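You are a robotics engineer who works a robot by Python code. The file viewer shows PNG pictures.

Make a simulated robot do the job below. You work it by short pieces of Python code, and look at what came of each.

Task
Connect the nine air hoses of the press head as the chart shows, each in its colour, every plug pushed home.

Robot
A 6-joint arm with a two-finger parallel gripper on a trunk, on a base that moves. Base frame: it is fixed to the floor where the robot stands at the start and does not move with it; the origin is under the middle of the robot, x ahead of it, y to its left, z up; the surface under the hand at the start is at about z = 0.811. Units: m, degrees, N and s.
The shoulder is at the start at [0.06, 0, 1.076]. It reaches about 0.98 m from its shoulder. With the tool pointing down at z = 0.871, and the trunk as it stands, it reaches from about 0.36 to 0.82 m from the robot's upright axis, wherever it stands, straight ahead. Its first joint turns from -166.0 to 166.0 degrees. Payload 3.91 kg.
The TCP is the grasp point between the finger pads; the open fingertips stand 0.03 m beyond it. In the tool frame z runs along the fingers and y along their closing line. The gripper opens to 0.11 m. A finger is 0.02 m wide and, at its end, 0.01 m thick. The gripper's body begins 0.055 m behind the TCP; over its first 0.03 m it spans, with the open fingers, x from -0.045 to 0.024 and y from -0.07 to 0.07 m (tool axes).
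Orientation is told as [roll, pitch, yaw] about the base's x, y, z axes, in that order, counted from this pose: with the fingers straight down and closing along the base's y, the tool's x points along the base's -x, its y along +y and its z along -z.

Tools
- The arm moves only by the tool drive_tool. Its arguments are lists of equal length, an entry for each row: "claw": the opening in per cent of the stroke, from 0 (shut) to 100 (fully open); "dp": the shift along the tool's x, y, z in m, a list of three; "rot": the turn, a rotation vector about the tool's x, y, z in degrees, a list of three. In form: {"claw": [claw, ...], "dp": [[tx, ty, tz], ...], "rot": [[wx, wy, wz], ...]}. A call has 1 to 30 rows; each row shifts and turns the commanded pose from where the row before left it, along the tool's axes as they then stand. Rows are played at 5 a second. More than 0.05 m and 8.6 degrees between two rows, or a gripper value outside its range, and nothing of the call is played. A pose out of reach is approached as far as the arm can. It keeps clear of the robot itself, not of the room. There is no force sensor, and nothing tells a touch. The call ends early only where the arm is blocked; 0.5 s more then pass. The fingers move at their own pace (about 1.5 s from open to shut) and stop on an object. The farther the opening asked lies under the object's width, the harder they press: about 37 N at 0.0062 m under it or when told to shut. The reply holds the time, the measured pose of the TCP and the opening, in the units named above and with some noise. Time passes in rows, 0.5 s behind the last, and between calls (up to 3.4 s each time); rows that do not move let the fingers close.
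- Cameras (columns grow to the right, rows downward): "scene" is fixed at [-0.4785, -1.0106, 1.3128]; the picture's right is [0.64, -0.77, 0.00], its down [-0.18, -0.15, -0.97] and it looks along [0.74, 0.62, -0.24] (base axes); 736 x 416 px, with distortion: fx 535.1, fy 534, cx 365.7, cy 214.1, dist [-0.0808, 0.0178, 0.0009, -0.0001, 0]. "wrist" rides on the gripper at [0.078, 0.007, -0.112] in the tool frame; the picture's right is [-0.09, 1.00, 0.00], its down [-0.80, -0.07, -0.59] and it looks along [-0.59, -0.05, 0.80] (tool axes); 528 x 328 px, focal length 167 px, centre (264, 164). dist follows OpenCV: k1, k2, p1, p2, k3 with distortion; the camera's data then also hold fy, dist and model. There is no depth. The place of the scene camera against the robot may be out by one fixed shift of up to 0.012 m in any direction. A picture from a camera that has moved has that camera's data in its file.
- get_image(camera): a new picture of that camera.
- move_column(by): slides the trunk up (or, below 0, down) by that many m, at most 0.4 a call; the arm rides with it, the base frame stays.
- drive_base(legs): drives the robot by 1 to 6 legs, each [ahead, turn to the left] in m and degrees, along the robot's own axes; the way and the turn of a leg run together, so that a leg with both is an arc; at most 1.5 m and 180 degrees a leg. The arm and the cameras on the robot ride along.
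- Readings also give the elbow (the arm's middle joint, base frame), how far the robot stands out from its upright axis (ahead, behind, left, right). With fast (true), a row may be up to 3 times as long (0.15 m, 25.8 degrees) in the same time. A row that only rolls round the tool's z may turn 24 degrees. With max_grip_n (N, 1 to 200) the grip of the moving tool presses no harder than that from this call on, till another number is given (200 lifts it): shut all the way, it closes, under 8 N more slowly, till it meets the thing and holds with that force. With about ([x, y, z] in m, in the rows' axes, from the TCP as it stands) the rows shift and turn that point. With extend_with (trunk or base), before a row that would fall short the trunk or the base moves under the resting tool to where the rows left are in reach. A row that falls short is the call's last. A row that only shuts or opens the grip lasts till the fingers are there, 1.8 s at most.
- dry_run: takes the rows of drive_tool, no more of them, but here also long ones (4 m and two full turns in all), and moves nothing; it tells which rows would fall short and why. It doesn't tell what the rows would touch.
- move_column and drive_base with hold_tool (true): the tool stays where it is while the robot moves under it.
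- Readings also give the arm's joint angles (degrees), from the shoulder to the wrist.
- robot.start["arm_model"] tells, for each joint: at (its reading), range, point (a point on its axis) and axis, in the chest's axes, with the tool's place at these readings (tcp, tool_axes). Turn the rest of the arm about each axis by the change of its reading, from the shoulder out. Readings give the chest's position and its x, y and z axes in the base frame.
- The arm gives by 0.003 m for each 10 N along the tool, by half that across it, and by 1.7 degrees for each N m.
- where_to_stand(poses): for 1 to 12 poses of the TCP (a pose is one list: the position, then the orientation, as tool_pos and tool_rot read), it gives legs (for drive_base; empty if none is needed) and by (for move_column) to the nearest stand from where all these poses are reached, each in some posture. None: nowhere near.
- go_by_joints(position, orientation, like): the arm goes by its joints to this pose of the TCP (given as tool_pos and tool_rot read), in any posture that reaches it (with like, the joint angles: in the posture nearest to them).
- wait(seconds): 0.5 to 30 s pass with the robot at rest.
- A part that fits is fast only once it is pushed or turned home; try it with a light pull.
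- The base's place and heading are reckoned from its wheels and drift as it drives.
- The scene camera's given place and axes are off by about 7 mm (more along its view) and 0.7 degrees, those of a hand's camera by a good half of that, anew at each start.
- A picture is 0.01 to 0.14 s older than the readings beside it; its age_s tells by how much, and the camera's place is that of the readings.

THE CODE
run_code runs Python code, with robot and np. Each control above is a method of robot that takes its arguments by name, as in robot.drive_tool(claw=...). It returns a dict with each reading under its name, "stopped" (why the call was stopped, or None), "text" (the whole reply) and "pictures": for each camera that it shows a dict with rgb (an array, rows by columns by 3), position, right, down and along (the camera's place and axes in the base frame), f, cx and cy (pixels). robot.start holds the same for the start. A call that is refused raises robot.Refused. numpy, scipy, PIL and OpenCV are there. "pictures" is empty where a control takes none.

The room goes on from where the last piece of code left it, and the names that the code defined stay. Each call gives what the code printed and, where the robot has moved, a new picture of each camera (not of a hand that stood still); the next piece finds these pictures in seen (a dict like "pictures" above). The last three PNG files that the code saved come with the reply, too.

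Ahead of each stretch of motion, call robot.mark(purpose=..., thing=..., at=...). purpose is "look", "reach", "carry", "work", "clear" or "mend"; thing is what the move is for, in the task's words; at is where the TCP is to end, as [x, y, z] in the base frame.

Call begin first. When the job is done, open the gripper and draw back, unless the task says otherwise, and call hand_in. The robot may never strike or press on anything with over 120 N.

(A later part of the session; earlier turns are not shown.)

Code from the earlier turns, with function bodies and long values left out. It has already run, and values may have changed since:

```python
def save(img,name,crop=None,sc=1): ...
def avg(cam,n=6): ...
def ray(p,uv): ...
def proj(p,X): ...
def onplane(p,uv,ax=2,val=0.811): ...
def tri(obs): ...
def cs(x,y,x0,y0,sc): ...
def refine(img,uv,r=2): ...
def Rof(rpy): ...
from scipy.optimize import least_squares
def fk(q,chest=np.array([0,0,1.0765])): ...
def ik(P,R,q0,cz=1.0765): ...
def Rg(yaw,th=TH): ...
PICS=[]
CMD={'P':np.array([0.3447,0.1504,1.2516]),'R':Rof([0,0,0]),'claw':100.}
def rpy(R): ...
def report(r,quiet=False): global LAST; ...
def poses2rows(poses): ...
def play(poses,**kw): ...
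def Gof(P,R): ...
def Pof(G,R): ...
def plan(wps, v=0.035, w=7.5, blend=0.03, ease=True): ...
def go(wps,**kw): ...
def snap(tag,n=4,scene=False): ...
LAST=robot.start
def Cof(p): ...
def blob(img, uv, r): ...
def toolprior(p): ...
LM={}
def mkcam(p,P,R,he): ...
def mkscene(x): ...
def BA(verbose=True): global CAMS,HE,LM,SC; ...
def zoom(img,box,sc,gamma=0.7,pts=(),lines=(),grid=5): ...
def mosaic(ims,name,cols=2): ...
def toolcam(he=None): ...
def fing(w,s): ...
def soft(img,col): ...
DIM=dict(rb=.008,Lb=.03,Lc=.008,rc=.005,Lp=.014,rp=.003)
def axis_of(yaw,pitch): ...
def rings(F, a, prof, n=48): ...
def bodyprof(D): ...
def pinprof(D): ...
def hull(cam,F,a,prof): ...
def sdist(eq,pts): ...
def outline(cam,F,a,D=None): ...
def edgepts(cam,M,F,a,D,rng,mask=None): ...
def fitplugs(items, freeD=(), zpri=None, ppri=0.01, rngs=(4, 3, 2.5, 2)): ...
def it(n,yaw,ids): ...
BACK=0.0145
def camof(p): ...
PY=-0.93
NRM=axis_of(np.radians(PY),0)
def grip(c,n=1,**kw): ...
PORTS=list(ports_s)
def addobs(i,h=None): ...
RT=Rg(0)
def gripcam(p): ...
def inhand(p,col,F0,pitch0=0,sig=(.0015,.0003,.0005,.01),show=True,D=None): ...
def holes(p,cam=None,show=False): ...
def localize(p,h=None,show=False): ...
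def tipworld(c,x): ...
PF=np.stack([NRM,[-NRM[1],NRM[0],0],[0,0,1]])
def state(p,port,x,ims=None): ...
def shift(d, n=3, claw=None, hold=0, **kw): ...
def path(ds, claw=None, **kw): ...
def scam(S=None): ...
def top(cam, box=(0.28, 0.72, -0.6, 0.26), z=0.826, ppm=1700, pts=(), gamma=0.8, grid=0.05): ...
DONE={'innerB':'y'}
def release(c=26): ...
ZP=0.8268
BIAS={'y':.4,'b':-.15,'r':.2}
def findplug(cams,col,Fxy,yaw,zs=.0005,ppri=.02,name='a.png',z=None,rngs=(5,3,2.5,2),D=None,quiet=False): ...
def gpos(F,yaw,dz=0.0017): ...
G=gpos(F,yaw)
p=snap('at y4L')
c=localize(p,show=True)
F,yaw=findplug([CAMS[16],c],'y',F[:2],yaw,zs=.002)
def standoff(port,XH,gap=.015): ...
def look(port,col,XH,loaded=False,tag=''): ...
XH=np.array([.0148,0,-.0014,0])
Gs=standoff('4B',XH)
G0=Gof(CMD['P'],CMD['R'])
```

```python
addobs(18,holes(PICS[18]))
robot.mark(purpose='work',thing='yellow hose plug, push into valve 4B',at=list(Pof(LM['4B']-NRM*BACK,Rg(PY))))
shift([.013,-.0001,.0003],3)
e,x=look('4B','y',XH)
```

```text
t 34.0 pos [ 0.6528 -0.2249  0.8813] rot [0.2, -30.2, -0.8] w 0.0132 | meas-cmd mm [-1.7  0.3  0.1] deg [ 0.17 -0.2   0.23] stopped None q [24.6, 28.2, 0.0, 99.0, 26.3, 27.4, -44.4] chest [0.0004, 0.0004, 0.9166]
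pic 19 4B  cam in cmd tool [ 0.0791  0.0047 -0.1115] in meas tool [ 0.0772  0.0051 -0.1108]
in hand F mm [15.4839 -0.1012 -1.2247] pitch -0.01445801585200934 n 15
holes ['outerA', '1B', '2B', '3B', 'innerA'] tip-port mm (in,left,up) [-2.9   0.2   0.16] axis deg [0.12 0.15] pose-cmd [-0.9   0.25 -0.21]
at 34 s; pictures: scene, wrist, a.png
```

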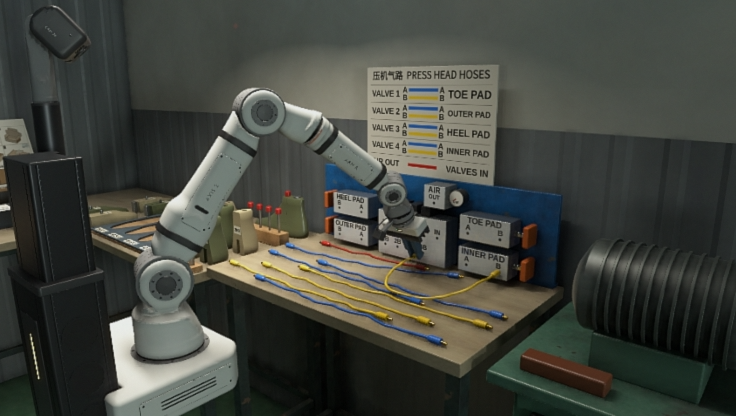

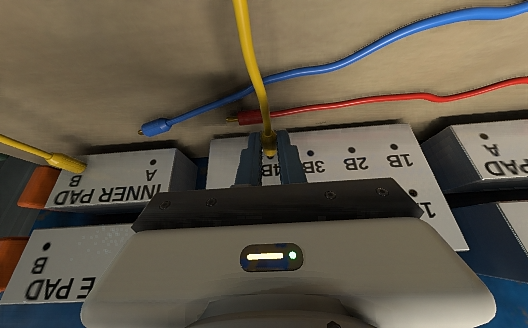

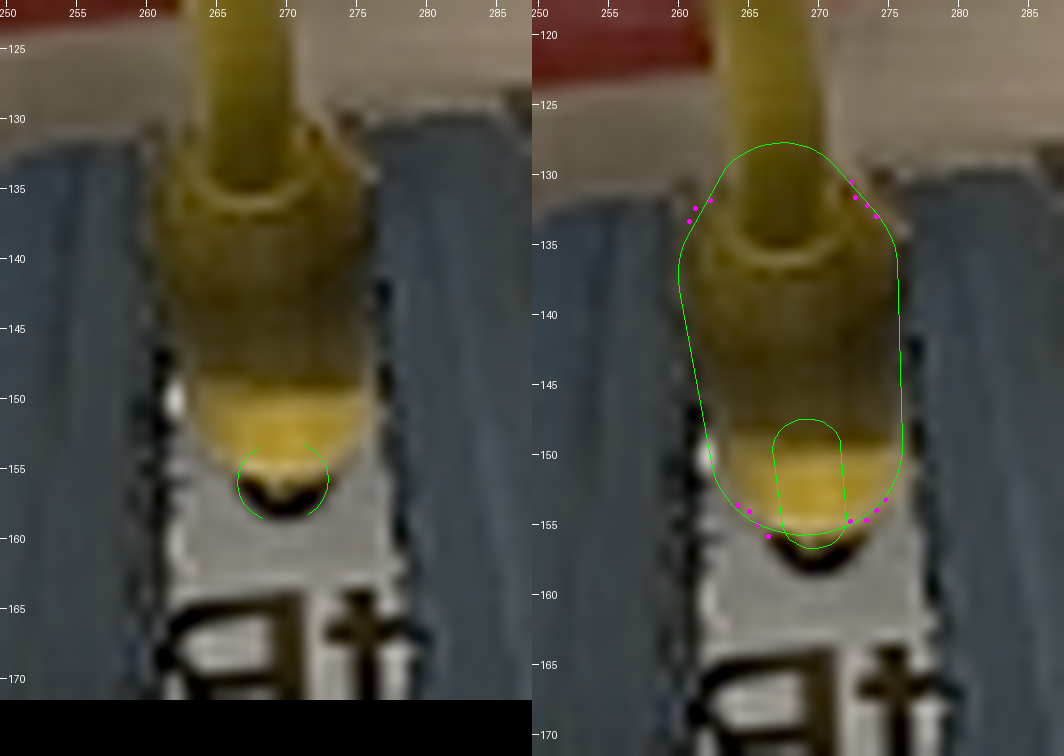

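```python
def pushin(port,col,XH,e,over=.0072):
    d=-e[0]+.0075
    path([(d*k/4,-e[1]*min(1,k)*.7,-e[2]*min(1,k)*.7) for k in (1,2,3,4)])
    e,x=look(port,col,XH,True,'half')
    if e[0]<.0025 or abs(x[0]-XH[0])>.003: print('NOT ENTERED');return None
    c=localize(PICS[-1]);lag=(Gof(CMD['P'],CMD['R'])-Gof(c['P'],c['R']))@NRM
    d=.0135-e[0]-lag+over
    path([(d*k/5,0,0) for k in (1,2,3,4,5)])
    e,x=look(port,col,XH,True,'home')
    return e
def pull(port,col,XH):
    c=localize(PICS[-1]);lag=(Gof(CMD['P'],CMD['R'])-Gof(c['P'],c['R']))@NRM;d=lag+.0022
    robot.mark(purpose='work',thing='plug in '+port+', light pull',at=list(CMD['P']-NRM*d))
    path([(-d*.4,0,0),(-d*.78,0,0),(-d,0,0)])
    return look(port,col,XH,True,'pull')
e=pushin('4B','y',XH,e)
```

```text
t 35.0 pos [ 0.663  -0.2264  0.8815] rot [0.2, -29.9, -0.9] w 0.0132 | meas-cmd mm [-1.9 -0.8  0.4] deg [0.17 0.1  0.13] stopped None q [24.2, 29.3, 0.0, 97.1, 25.1, 28.3, -43.0] chest [-0.001, -0.0, 0.9169]
pic 20 4B half cam in cmd tool [ 0.079   0.0051 -0.1124] in meas tool [ 0.0778  0.0065 -0.1109]
in hand F mm [15.0506 -0.0609 -1.1905] pitch 0.0890688327391364 n 14
holes ['outerA', '1B', '2B', '3B', 'innerA'] tip-port mm (in,left,up) [ 5.68 -0.12  0.12] axis deg [ 0.17 -0.11] pose-cmd [-2.71  0.07 -0.01]
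t 36.2 pos [ 0.6694 -0.2244  0.8813] rot [0.4, -29.2, -1.0] w 0.0132 | meas-cmd mm [-7.8  1.4  0.2] deg [0.36 0.79 0.13] stopped None q [23.8, 30.4, 0.0, 95.0, 23.2, 29.6, -40.6] chest [-0.0009, -0.0005, 0.917]
pic 21 4B home cam in cmd tool [ 0.0834  0.0055 -0.1169] in meas tool [ 0.0783  0.0049 -0.1117]
in hand F mm [15.2589 -0.0032 -1.1843] pitch 0.07106602262558376 n 13
holes ['outerA', '1B', '2B', '3B', 'innerA'] tip-port mm (in,left,up) [12.04 -0.04  0.06] axis deg [ 0.1  -0.82] pose-cmd [-8.63  0.28  0.27]
at 36 s; pictures: scene, wrist, a.png
```

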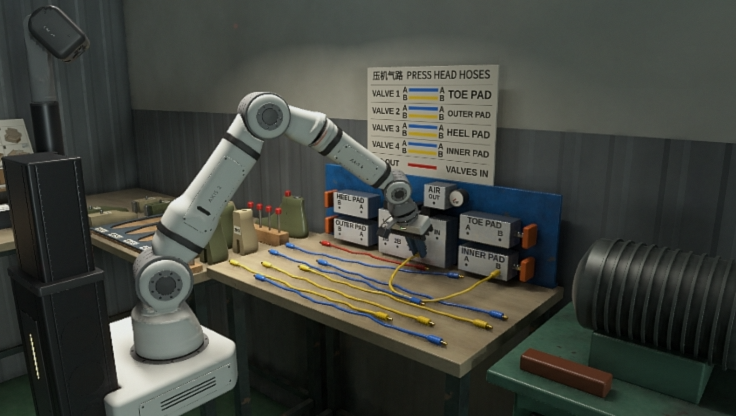

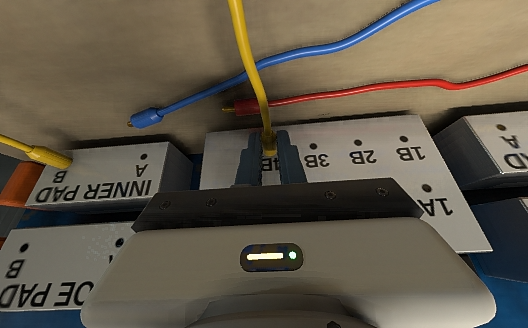

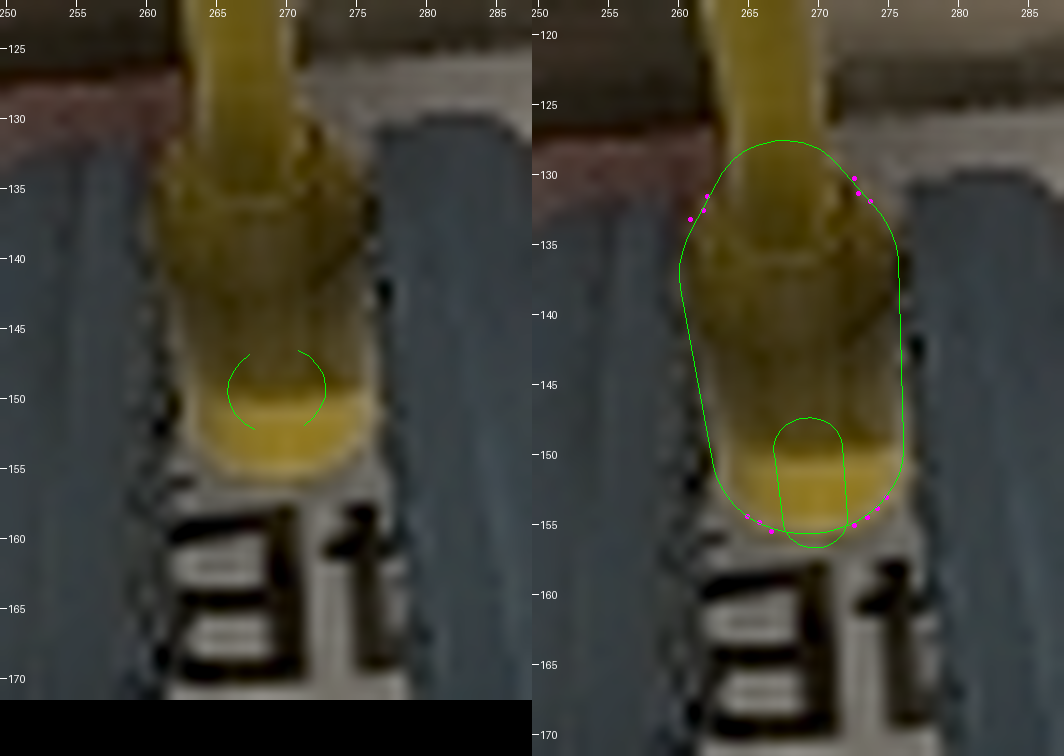

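```python
path([(.001,0,0),(.002,0,0)])
e,x=look('4B','y',XH,True,'home2')
h1,h2=holes(PICS[-2]),holes(PICS[-1]);print({k:np.round(h2[k]-h1[k],2) for k in h1 if k in h2});print(LAST['robot x, y, heading'])
```

```text
t 36.7 pos [ 0.6695 -0.2244  0.8814] rot [0.4, -28.9, -1.0] w 0.0132 | meas-cmd mm [-9.7  1.4  0.3] deg [0.37 1.09 0.13] stopped None q [23.8, 30.5, 0.0, 94.8, 22.9, 29.9, -40.4] chest [-0.0013, -0.0004, 0.9171]
pic 22 4B home2 cam in cmd tool [ 0.0848  0.0043 -0.1169] in meas tool [ 0.0787  0.0037 -0.1102]
in hand F mm [14.8029 -0.1156 -1.1468] pitch 0.1817029823252814 n 15
holes ['outerA', '1B', '2B', '3B', 'innerA'] tip-port mm (in,left,up) [12.05 -0.07  0.07] axis deg [ 0.14 -0.98] pose-cmd [-10.62   0.27   0.37]
{'outerA': array([-0.34, -0.07]), '1B': array([-0.09, -0.1 ]), '2B': array([-0.04, -0.06]), '3B': array([-0.  , -0.08]), 'innerA': array([-0.05, -0.01])}
[0.0019, -0.0022, -0.1]
at 37 s; pictures: scene, wrist, a.png
```

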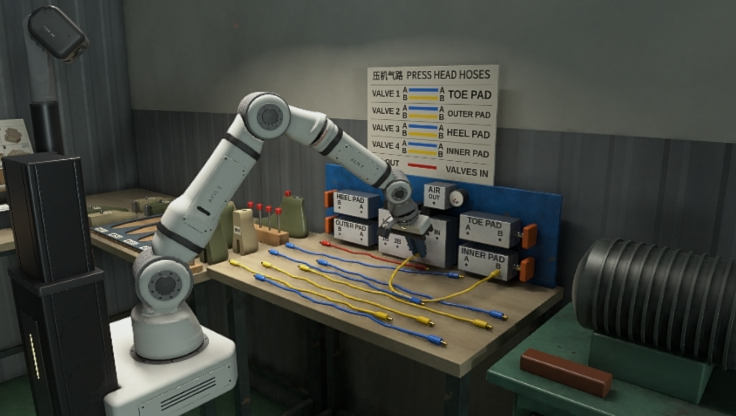

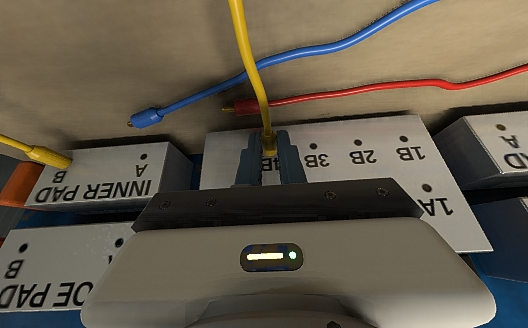

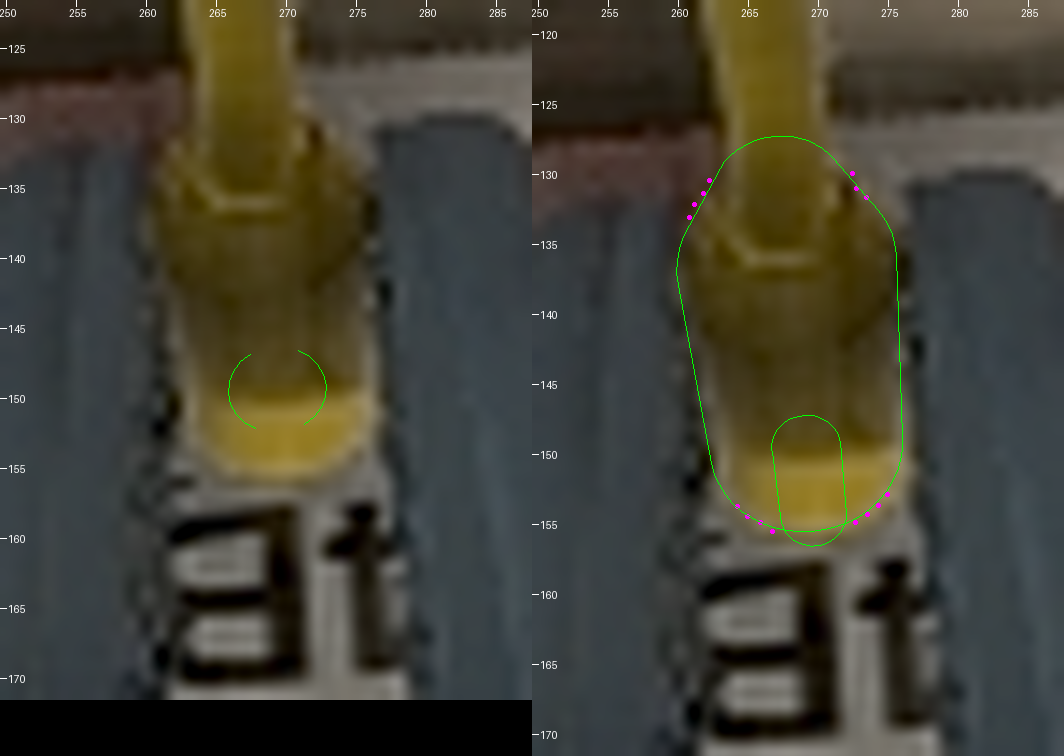

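```python
e,x=pull('4B','y',XH)
def seatview(p,port,c=None,sc=10,r=28,D=None):
    c=c or localize(p);u=proj(c,LM[port]-NRM*.008)[0]
    return [zoom(p['rgb'],(u[0]-r,u[1]-r*.7,u[0]+r,u[1]+r*.7),sc,grid=0),zoom(p['rgb'],(u[0]-r,u[1]-r*.7,u[0]+r,u[1]+r*.7),sc,grid=0,lines=outline(c,LM[port],NRM,D)[:1])]
mosaic(seatview(PICS[-1],'innerB'),'b.png')
S=scam();top(S).save('c.png')
```

```text
t 37.6 pos [ 0.6689 -0.2242  0.8813] rot [0.2, -30.4, -0.9] w 0.0132 | meas-cmd mm [2.5 1.4 0.2] deg [ 0.17 -0.4   0.13] stopped None q [24.0, 29.6, 0.0, 96.5, 25.3, 27.9, -42.9] chest [0.0004, -0.0003, 0.9169]
pic 23 4B pull cam in cmd tool [ 0.0772  0.0054 -0.1075] in meas tool [ 0.0787  0.0044 -0.1091]
in hand F mm [15.366   0.0218 -1.158 ] pitch 0.07799268402738911 n 14
holes ['outerA', '1B', '2B', '3B', 'innerA'] tip-port mm (in,left,up) [11.94 -0.05  0.18] axis deg [0.06 0.37] pose-cmd [ 2.05  0.12 -0.18]
at 38 s; pictures: scene, wrist, a.png, b.png, c.png
```

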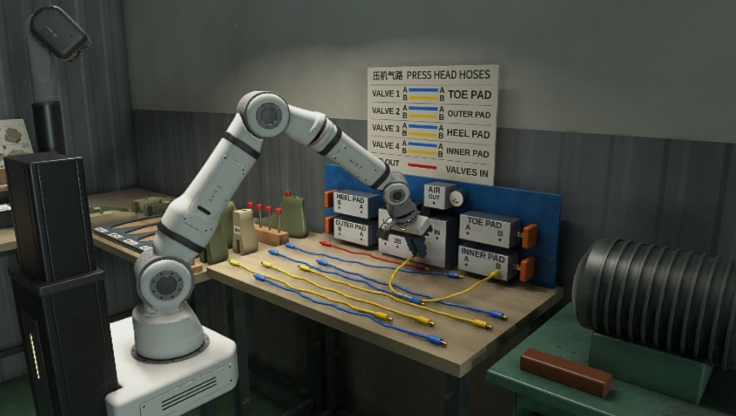

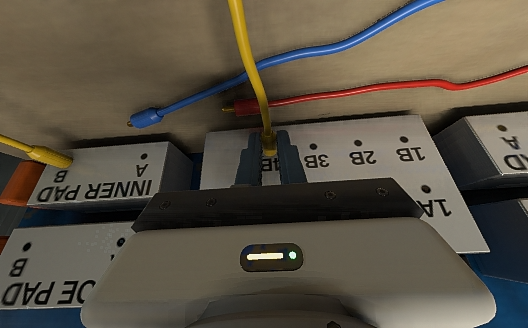

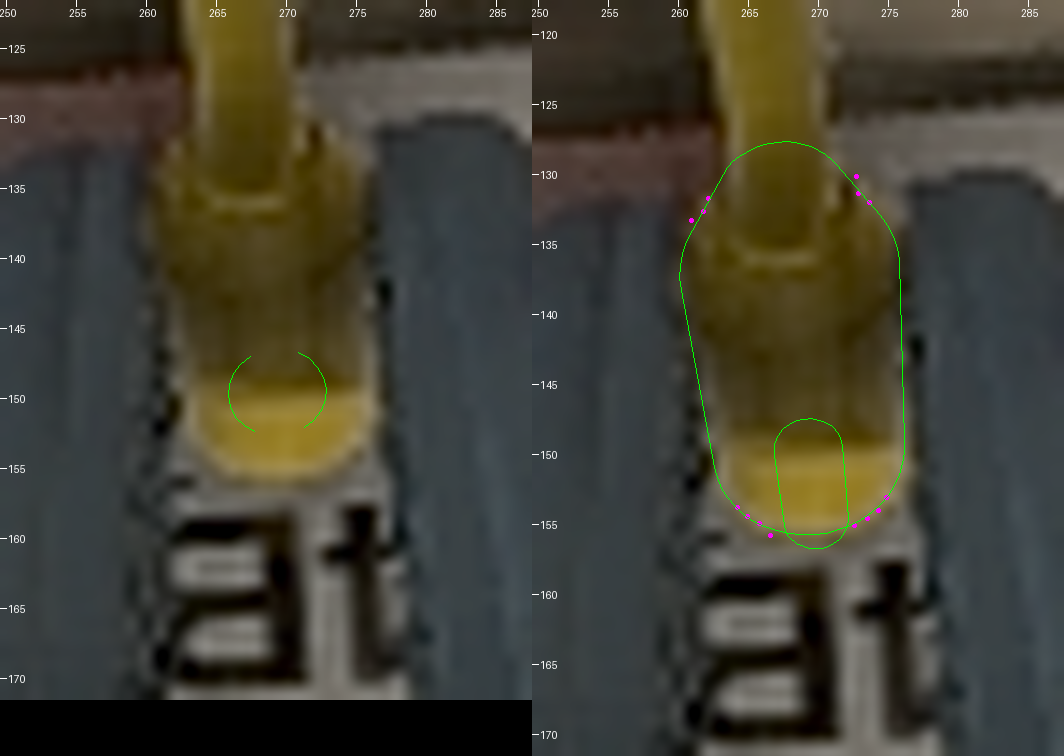

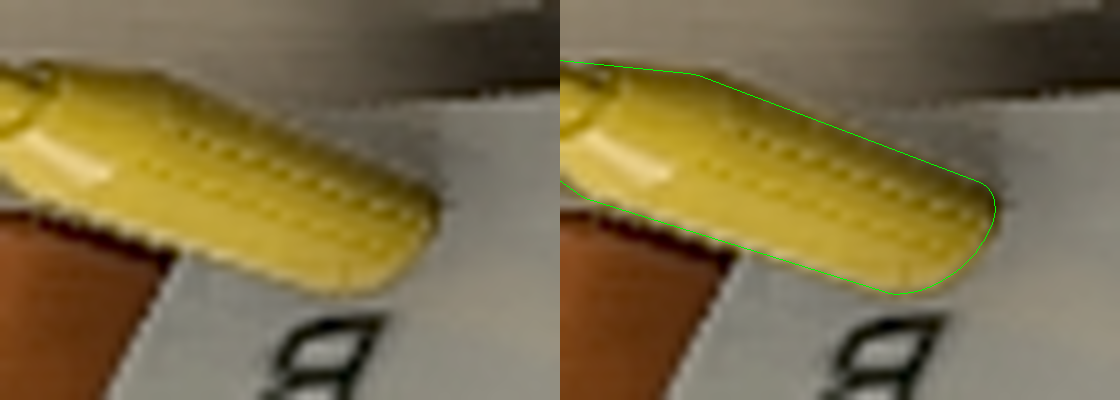

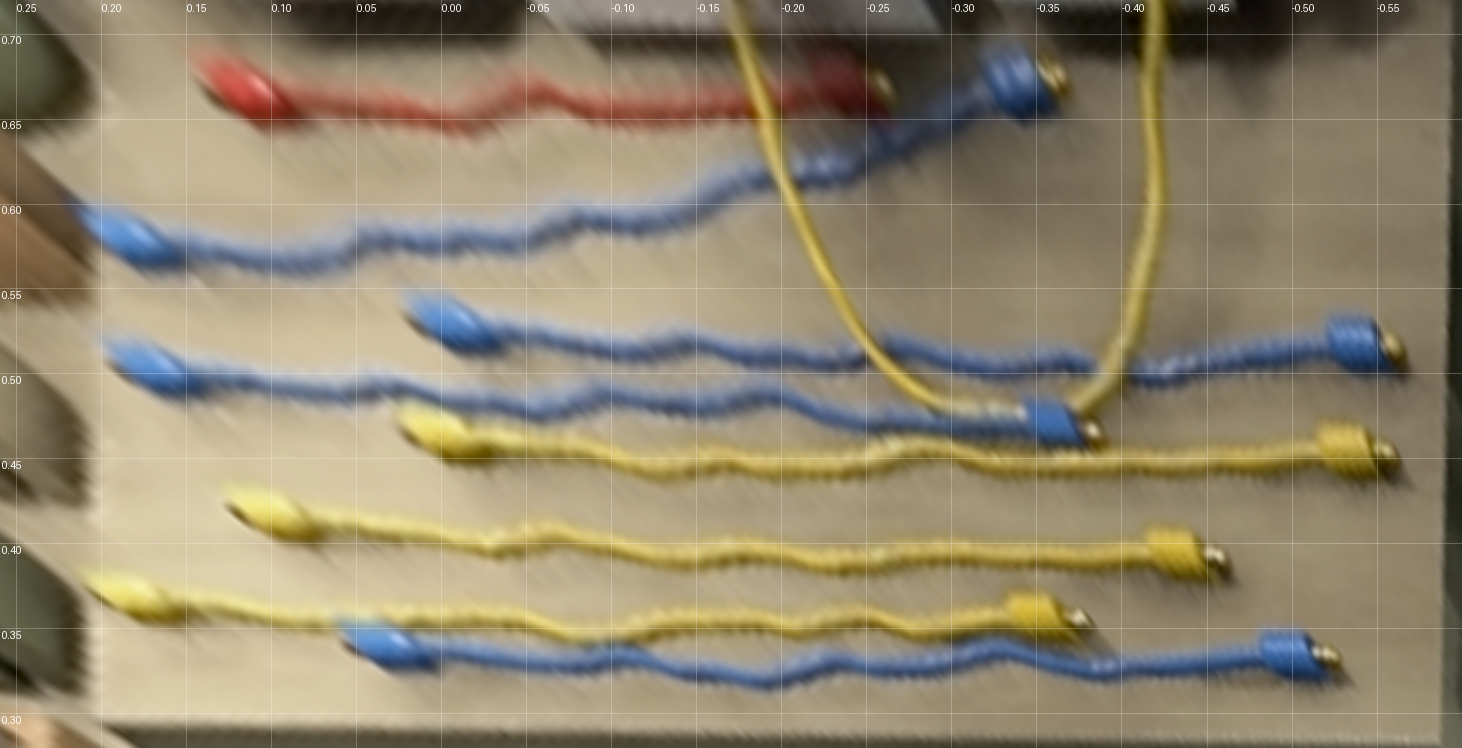

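```python
DONE['4B']='y'
cams=[localize(PICS[i]) for i in (8,18,19,23)]
F,yaw=findplug(cams[1:]+cams[:1],'b',(.669,-.356),-75,zs=.002,name=None)
Fb4R,yb4R=F,yaw
def facex(y): return 0.6973+(y+0.2258)*0.0161
def handpts(w):
    pts=[];nm=[]
    def box(n,xs,ys,zs):
        for x in xs:
            for y in ys:
                for z in zs: pts.append((x,y,z));nm.append(n)
    for s in (-1,1):
        box('tip',(-.01,.01),(s*w/2,s*(w/2+.01)),(.03,.0));box('finger',(-.011,.011),(s*(w/2+.017),),(.002,));box('root',(-.012,.012),(s*(w/2+.021),),(-.055,))
    box('rail',(-.024,.024),(-.057,.057),(-.06,-.11));box('lump',(-.045,),(-.03,.03),(-.055,-.085));box('cam',(.07,.105),(-.012,.02),(-.105,-.14))
    for t in np.arange(12)*np.pi/6: box('wrist',(.048*np.cos(t),),(.048*np.sin(t),),(-.135,-.25))
    return np.array(pts),np.array(nm)
def clear(G,a,w):
    R=Rof(a);pts,nm=handpts(w);W=Pof(G,R)+pts@R.T;d=facex(W[:,1])-W[:,0]
    return {n:(round(d[nm==n].min()*1e3),np.round(W[nm==n][d[nm==n].argmin()],3).tolist()) for n in dict.fromkeys(nm)}
for yw,off,w in ((-62,.02,.064),(-58,.018,.06),(-68,.025,.072)):
    G=gpos(F,yaw)-off*np.array([-np.sin(np.radians(yw)),np.cos(np.radians(yw)),0]);print(yw,G,clear(G,(0,-30,yw),w))
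top(cams[2],(0.58,0.72,-0.42,-0.22),ppm=5000,grid=.01,z=ZP,pts=[F]).save('a.png')
big=S['rgb'];mosaic([zoom(big,(370,180,450,280),10,.6,grid=0)],'b.png',1)
```

```text
F [ 0.6702 -0.3553  0.8269] yaw -73.5 pitch -0.2 bias -0.07 n [60, 63, 70, 83] rms 0.18
-62 [ 0.6484 -0.3508  0.8285] {np.str_('tip'): (5, [0.691, -0.34, 0.83]), np.str_('finger'): (5, [0.691, -0.326, 0.855]), np.str_('root'): (15, [0.681, -0.299, 0.905]), np.str_('rail'): (8, [0.688, -0.304, 0.915]), np.str_('lump'): (21, [0.674, -0.335, 0.921]), np.str_('cam'): (90, [0.607, -0.23, 0.907]), np.str_('wrist'): (39, [0.657, -0.279, 0.98])}
-58 [ 0.6508 -0.3509  0.8285] {np.str_('tip'): (5, [0.69, -0.339, 0.83]), np.str_('finger'): (6, [0.689, -0.324, 0.855]), np.str_('root'): (18, [0.678, -0.298, 0.905]), np.str_('rail'): (9, [0.687, -0.302, 0.915]), np.str_('lump'): (20, [0.675, -0.334, 0.921]), np.str_('cam'): (96, [0.601, -0.233, 0.907]), np.str_('wrist'): (42, [0.654, -0.278, 0.98])}
-68 [ 0.6429 -0.3508  0.8285] {np.str_('tip'): (6, [0.69, -0.343, 0.83]), np.str_('finger'): (5, [0.691, -0.329, 0.855]), np.str_('root'): (12, [0.684, -0.301, 0.905]), np.str_('rail'): (9, [0.687, -0.309, 0.915]), np.str_('lump'): (25, [0.67, -0.338, 0.921]), np.str_('cam'): (83, [0.614, -0.226, 0.907]), np.str_('wrist'): (37, [0.659, -0.28, 0.98])}
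at 38 s; pictures: a.png, b.png
```

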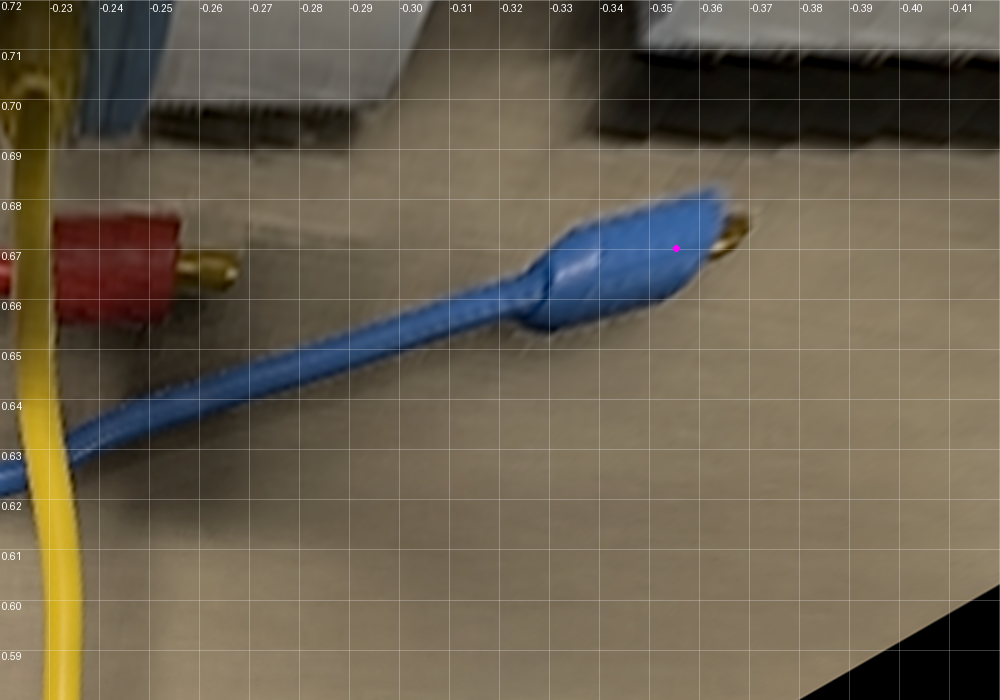

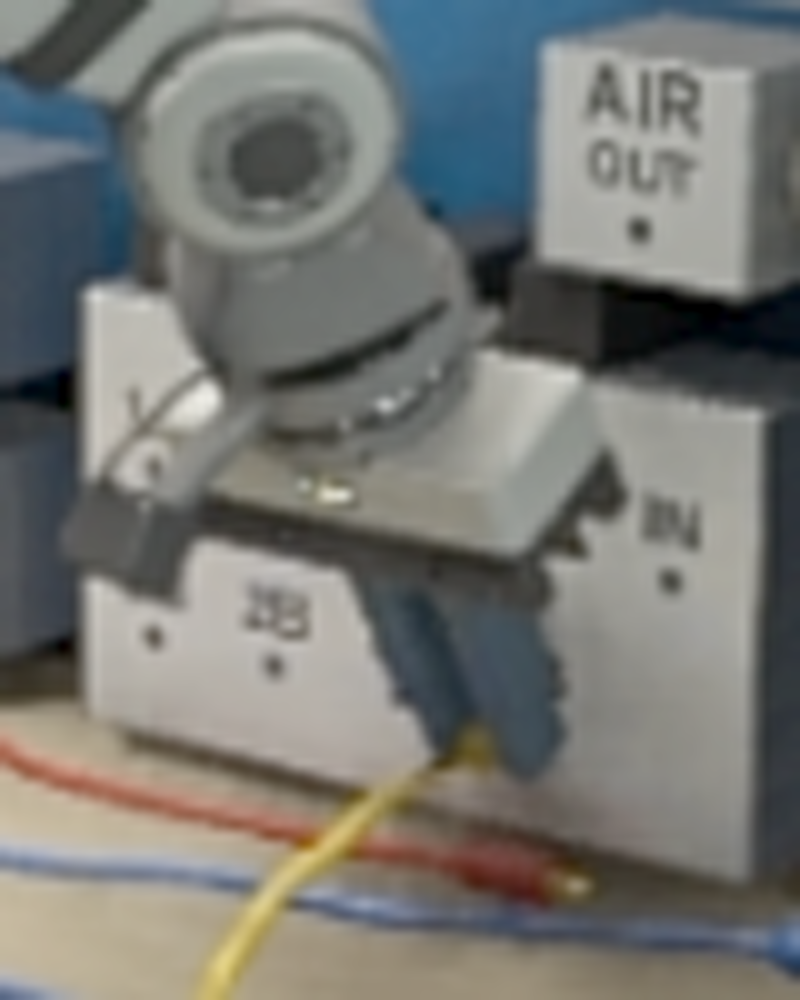

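```python
def minclear(poses):
    out={}
    for P,R,c in poses:
        pts,nm=handpts(max(c/100*.11,.014));W=P+pts@R.T;d=facex(W[:,1])-W[:,0];d[W[:,2]>1.06]+=.04
        for n in dict.fromkeys(nm): out[str(n)]=min(out.get(str(n),999),round(d[nm==n].min()*1e3))
    return out
release(20)
G0=Gof(CMD['P'],CMD['R']);yw=-62
G=gpos(Fb4R,yb4R)-.02*np.array([-np.sin(np.radians(yw)),np.cos(np.radians(yw)),0])
robot.mark(purpose='reach',thing='blue hose, right plug',at=list(Pof(G,Rg(yw))))
ps=plan([(G0+[-.02,0,.035],(0,-30,PY),20),((0.635,-0.31,0.885),(0,-30,-45),56),(G+[-.001,0,.028],(0,-30,yw),58)],v=.03,blend=.03);print(minclear(ps))
play(ps)
p=snap('over b4R');c=localize(p,show=True)
F,yaw=findplug([c],'b',Fb4R[:2],yb4R,name=None)
mosaic([zoom(p['rgb'],(200,80,400,200),7,lines=outline(c,F,axis_of(np.radians(yaw),0)),grid=10)],'a.png',1)
S=avg('scene',6);mosaic([zoom(S['rgb'],(400,190,500,300),10,.6,grid=0)],'b.png',1)
```

```text
t 38.1 pos [ 0.6655 -0.2248  0.881 ] rot [-0.3, -30.1, -0.9] w 0.0214 | meas-cmd mm [-0.9  0.8 -0.1] deg [-0.26 -0.1  -0.12] stopped None q [23.9, 29.4, 0.0, 96.9, 24.5, 27.7, -42.3] chest [0.0002, -0.0003, 0.9172]
{'tip': 6, 'finger': 6, 'root': 16, 'rail': 9, 'lump': 22, 'cam': 91, 'wrist': 40}
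t 41.2 pos [ 0.6409 -0.3399  0.878 ] rot [0.1, -29.9, -62.0] w 0.0631 | meas-cmd mm [-0.4 -0.6 -1. ] deg [ 0.13 -0.03  0.05] stopped None q [25.1, 34.3, 0.0, 88.7, -30.4, 36.2, 58.3] chest [0.0003, -0.0003, 0.9172]
pic 24 over b4R cam in cmd tool [ 0.0793  0.0068 -0.1101] in meas tool [ 0.0792  0.0077 -0.111 ]
IN [ 0.69 -0.05] r ratio 0.98 0.69
F [ 0.6701 -0.3553  0.8268] yaw -74.2 pitch -0.8 bias -0.1 n [63] rms 0.16
at 41 s; pictures: scene, wrist, a.png, b.png
```

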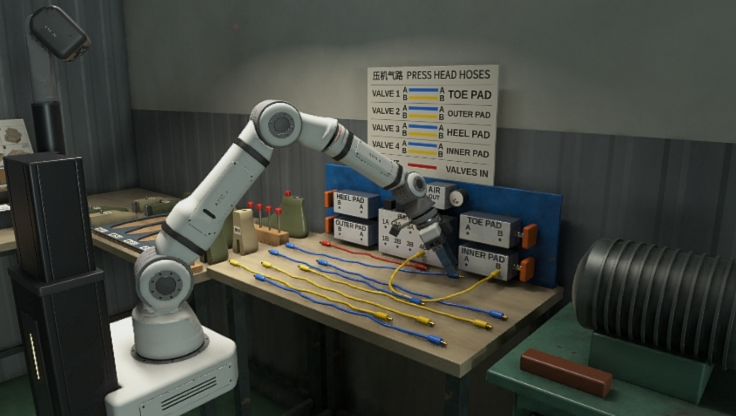

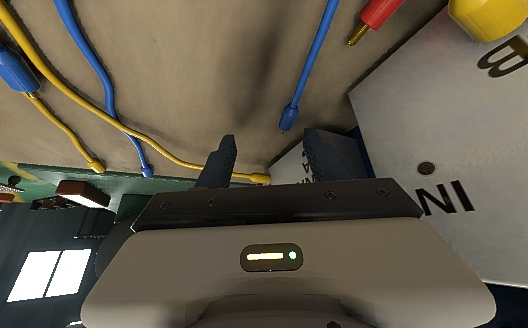

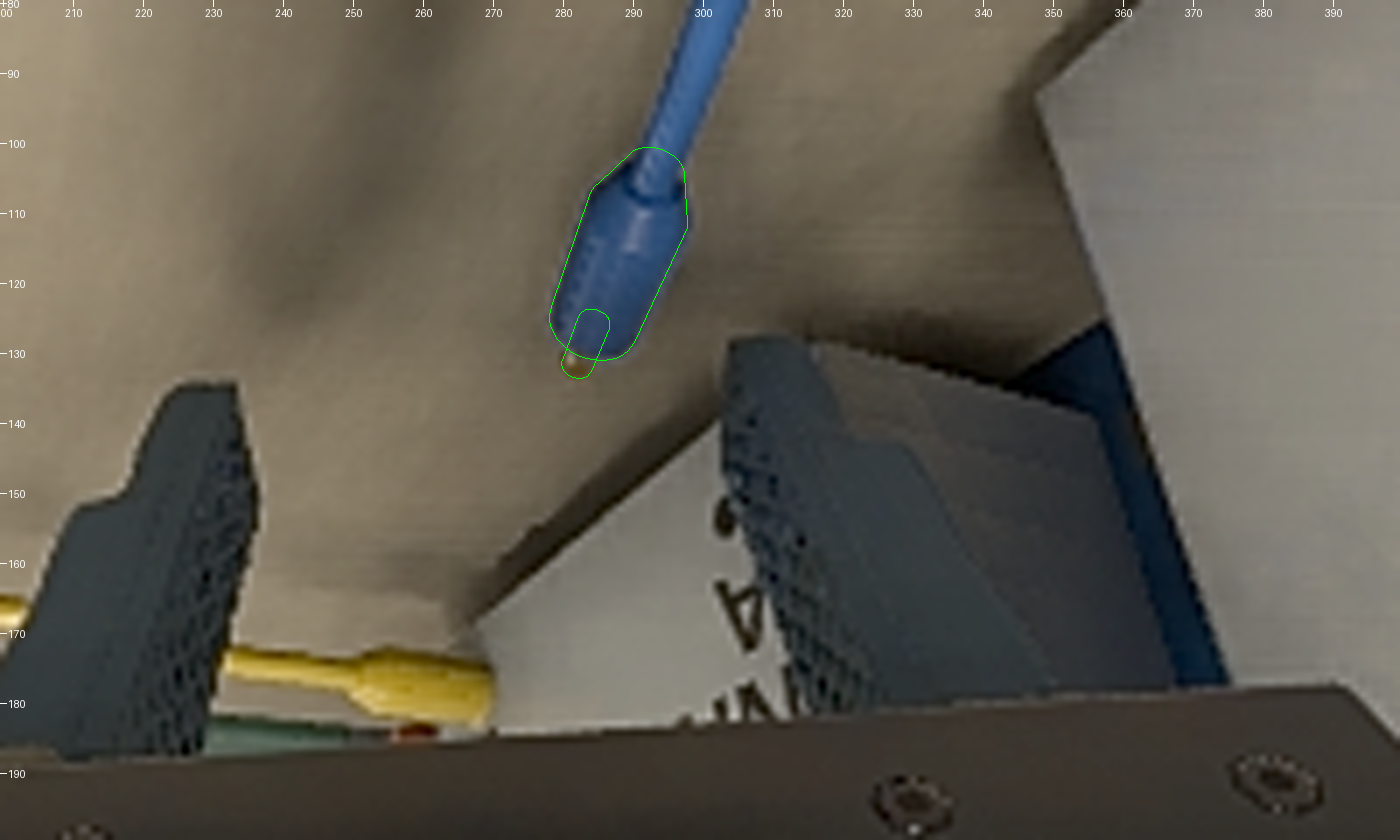

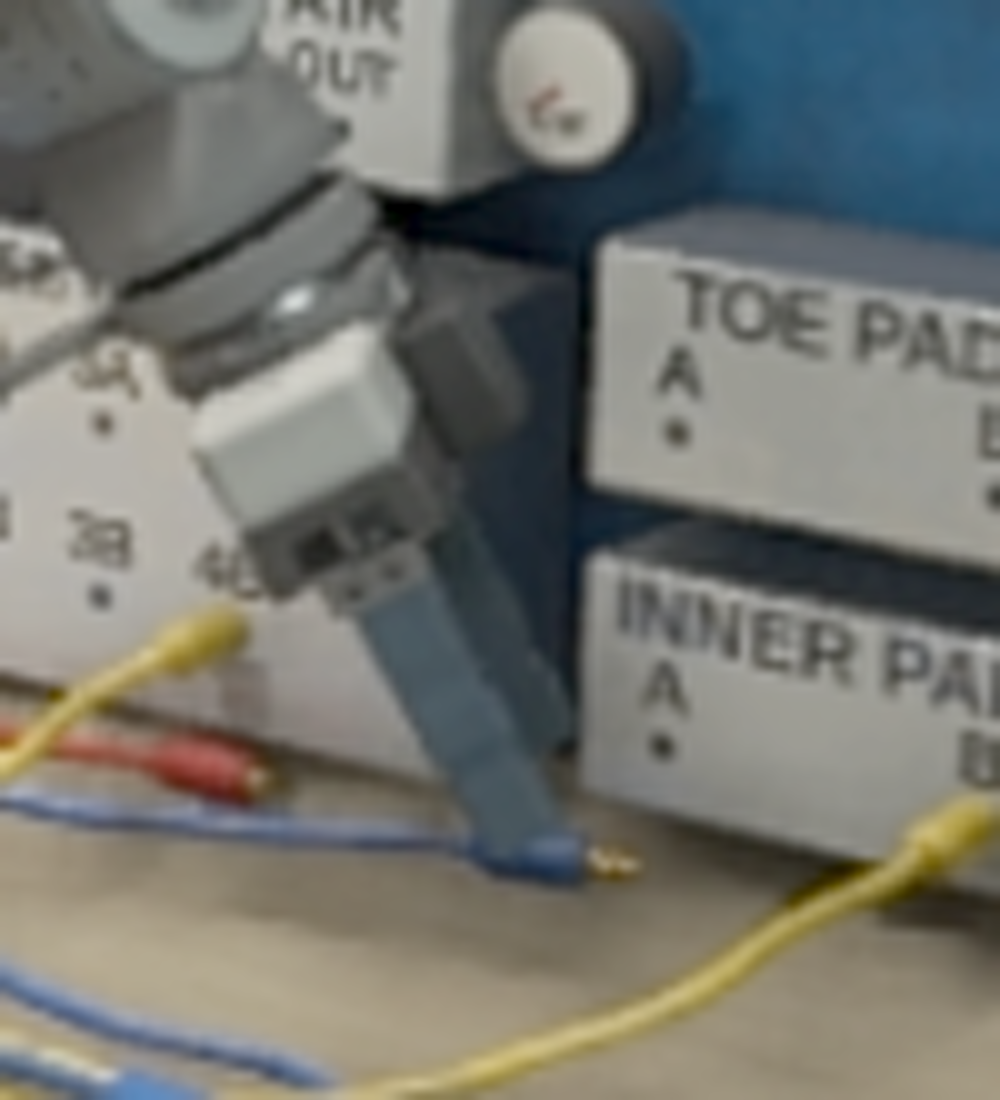

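```python
go([(G+[0,0,.012],(0,-30,yw),58),(G,(0,-30,yw),58)],v=.012,w=5,blend=.005)
grip(0)
p=snap('b4R gripped');c=localize(p)
x,im=inhand(p,'b',[.0148,0,-.0014],sig=(.004,.0003,.0004,.01));mosaic([im,zoom(p['rgb'],(250,118,288,172),14)],'a.png')
```

```text
t 42.6 pos [ 0.642  -0.3404  0.8511] rot [0.0, -30.1, -61.9] w 0.0631 | meas-cmd mm [-0.3 -1.1  0.1] deg [-0.09 -0.05  0.1 ] stopped None q [25.1, 36.4, 0.0, 89.9, -32.9, 33.4, 61.4] chest [0.0002, -0.0002, 0.9173]
t 44.0 pos [ 0.6406 -0.3391  0.8513] rot [0.0, -30.2, -61.9] w 0.013 | meas-cmd mm [-1.7  0.2  0.3] deg [-0.18 -0.09  0.1 ] stopped None q [24.9, 36.3, 0.0, 90.0, -33.5, 33.3, 62.0] chest [0.0002, -0.0002, 0.9172]
pic 25 b4R gripped cam in cmd tool [ 0.0792  0.0076 -0.1106] in meas tool [ 0.078   0.0092 -0.1101]
in hand F mm [10.847  -0.0018 -1.9169] pitch -0.4086672168300562 n 17
at 44 s; pictures: scene, wrist, a.png
```

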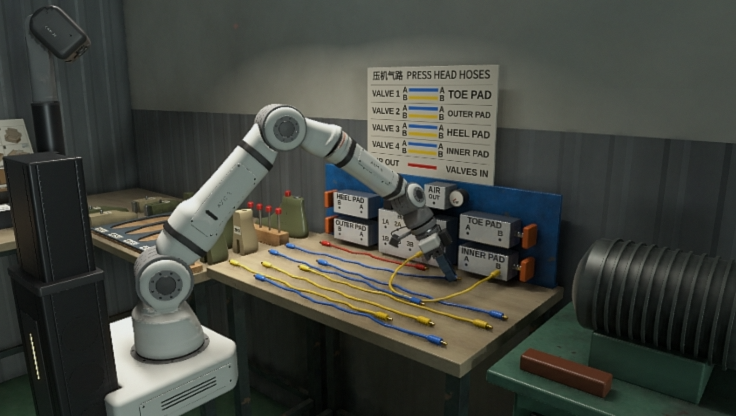

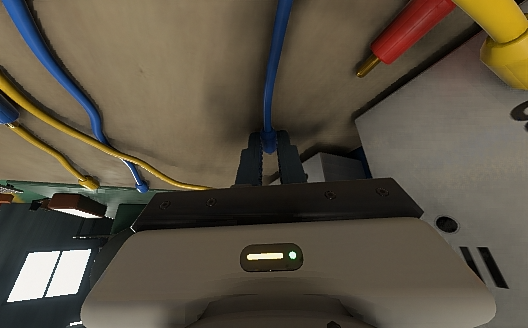

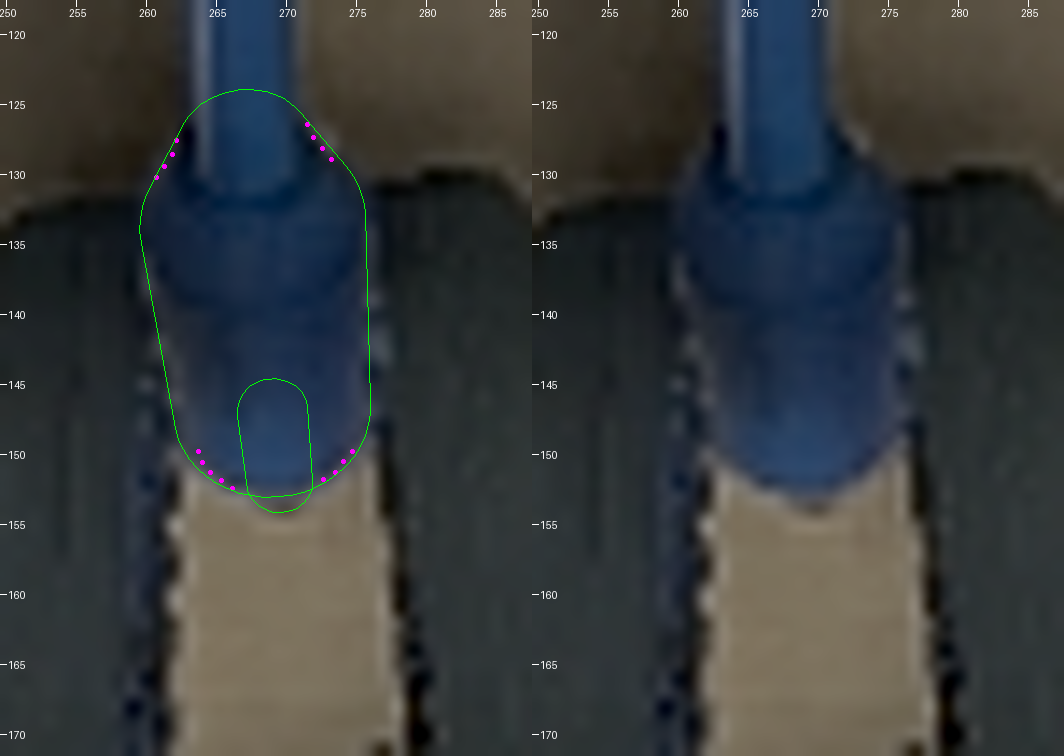

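```python
ah=axis_of(np.radians(yw),0)
robot.mark(purpose='mend',thing='grip on the blue right plug',at=list(CMD['P']-ah*.0042))
grip(17.5)
P=CMD['P'].copy();play([(P-ah*.0021,CMD['R'].copy(),17.5),(P-ah*.0042,CMD['R'].copy(),17.5)])
p=snap('b4R regrip open');c=localize(p);x,im=inhand(p,'b',[.0148,0,-.0016],sig=(.004,.003,.0004,.01));mosaic([im,zoom(p['rgb'],(250,118,288,172),14)],'a.png')
```

```text
t 44.6 pos [ 0.6417 -0.3384  0.8508] rot [0.0, -30.0, -61.9] w 0.0191 | meas-cmd mm [-0.6  0.9 -0.2] deg [-0.  -0.   0.1] stopped None q [25.0, 36.4, 0.0, 89.8, -32.9, 33.5, 61.4] chest [-0.0, -0.0001, 0.9172]
t 45.3 pos [ 0.6407 -0.3375  0.8504] rot [0.0, -30.3, -61.9] w 0.0191 | meas-cmd mm [ 0.3 -1.9 -0.6] deg [-0.26 -0.14  0.1 ] stopped None q [24.8, 36.1, 0.0, 90.4, -33.9, 33.2, 62.5] chest [0.0002, -0.0004, 0.9172]
pic 26 b4R regrip open cam in cmd tool [ 0.0778  0.0066 -0.1098] in meas tool [ 0.0785  0.0074 -0.1117]
in hand F mm [12.3239  0.3174 -1.8914] pitch -0.07997865360088786 n 22
at 45 s; pictures: scene, wrist, a.png
```

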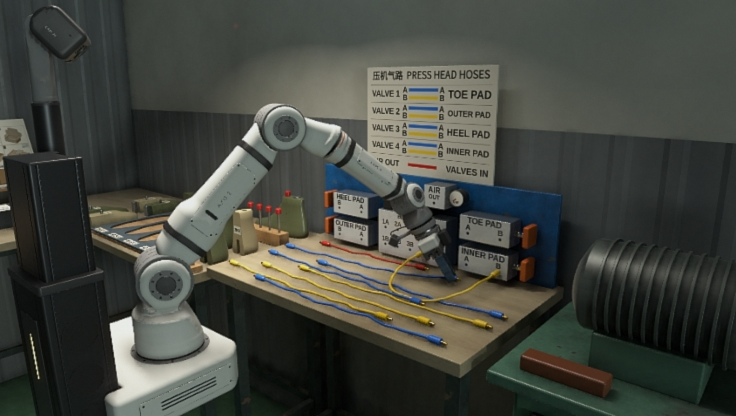

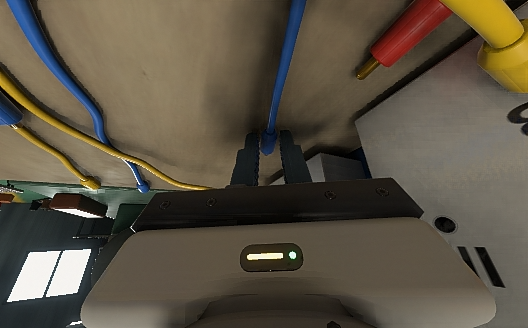

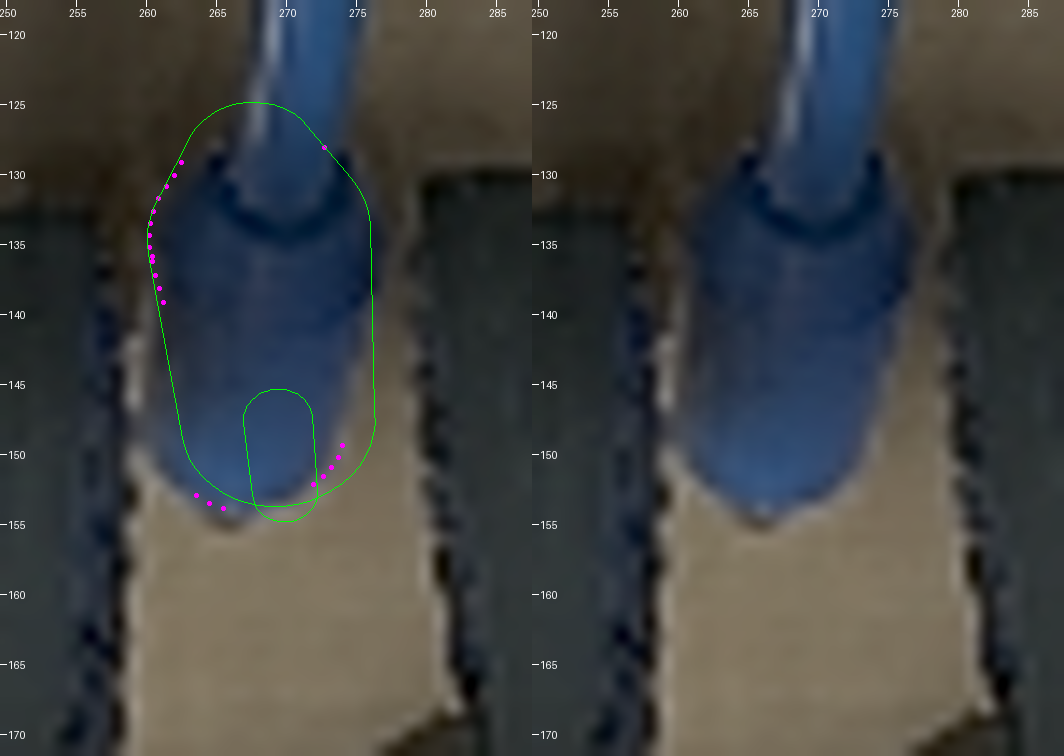

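```python
grip(0)
p=snap('b4R gripped2');x,im=inhand(p,'b',[.014,0,-.0016],sig=(.004,.0003,.0004,.01))
XH=np.array([x[0]+.0004,0,-.0016,0])
Gs=standoff('innerA',XH);G0=Gof(CMD['P'],CMD['R'])
robot.mark(purpose='carry',thing='blue hose, right plug, to INNER PAD A',at=list(Pof(LM['innerA']-NRM*BACK,Rg(PY))))
ps=plan([(G0+[-.008,-.002,.016],(0,-30,-52),0),(Gs-NRM*.016,(0,-30,PY),0),(Gs,(0,-30,PY),0)],v=.02,w=7.5,blend=.012);print(minclear(ps));play(ps)
e,x=look('innerA','b',XH)
```

```text
t 45.9 pos [ 0.6399 -0.3357  0.8513] rot [0.0, -30.0, -61.8] w 0.0136 | meas-cmd mm [-0.5 -0.1  0.3] deg [-0.  -0.   0.2] stopped None q [24.7, 36.0, 0.0, 90.4, -33.3, 33.4, 62.0] chest [0.0002, -0.0003, 0.9172]
pic 27 b4R gripped2 cam in cmd tool [ 0.0776  0.0066 -0.1108] in meas tool [ 0.0776  0.0075 -0.1105]
in hand F mm [13.579  -0.0613 -1.7532] pitch -0.18470480533518133 n 17
{'tip': 31, 'finger': 32, 'root': 43, 'rail': 14, 'lump': 26, 'cam': 100, 'wrist': 47}
t 48.6 pos [ 0.6409 -0.3613  0.8766] rot [0.1, -30.1, -1.1] w 0.0135 | meas-cmd mm [ 0.7 -0.3 -0.4] deg [ 0.08 -0.1  -0.12] stopped None q [37.0, 35.8, 0.0, 86.5, 29.9, 36.4, -56.9] chest [0.0003, -0.0003, 0.9172]
pic 28 innerA  cam in cmd tool [ 0.0792  0.006  -0.1105] in meas tool [ 0.0794  0.0062 -0.1114]
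in hand F mm [14.4034 -0.0035 -1.9611] pitch -0.4151727880097425 n 15
holes ['2B', '3B', 'innerA'] tip-port mm (in,left,up) [-15.09  -0.26  -0.36] axis deg [-0.09  0.09] pose-cmd [-0.1  -0.22 -0.4 ]
at 49 s; pictures: scene, wrist, a.png
```

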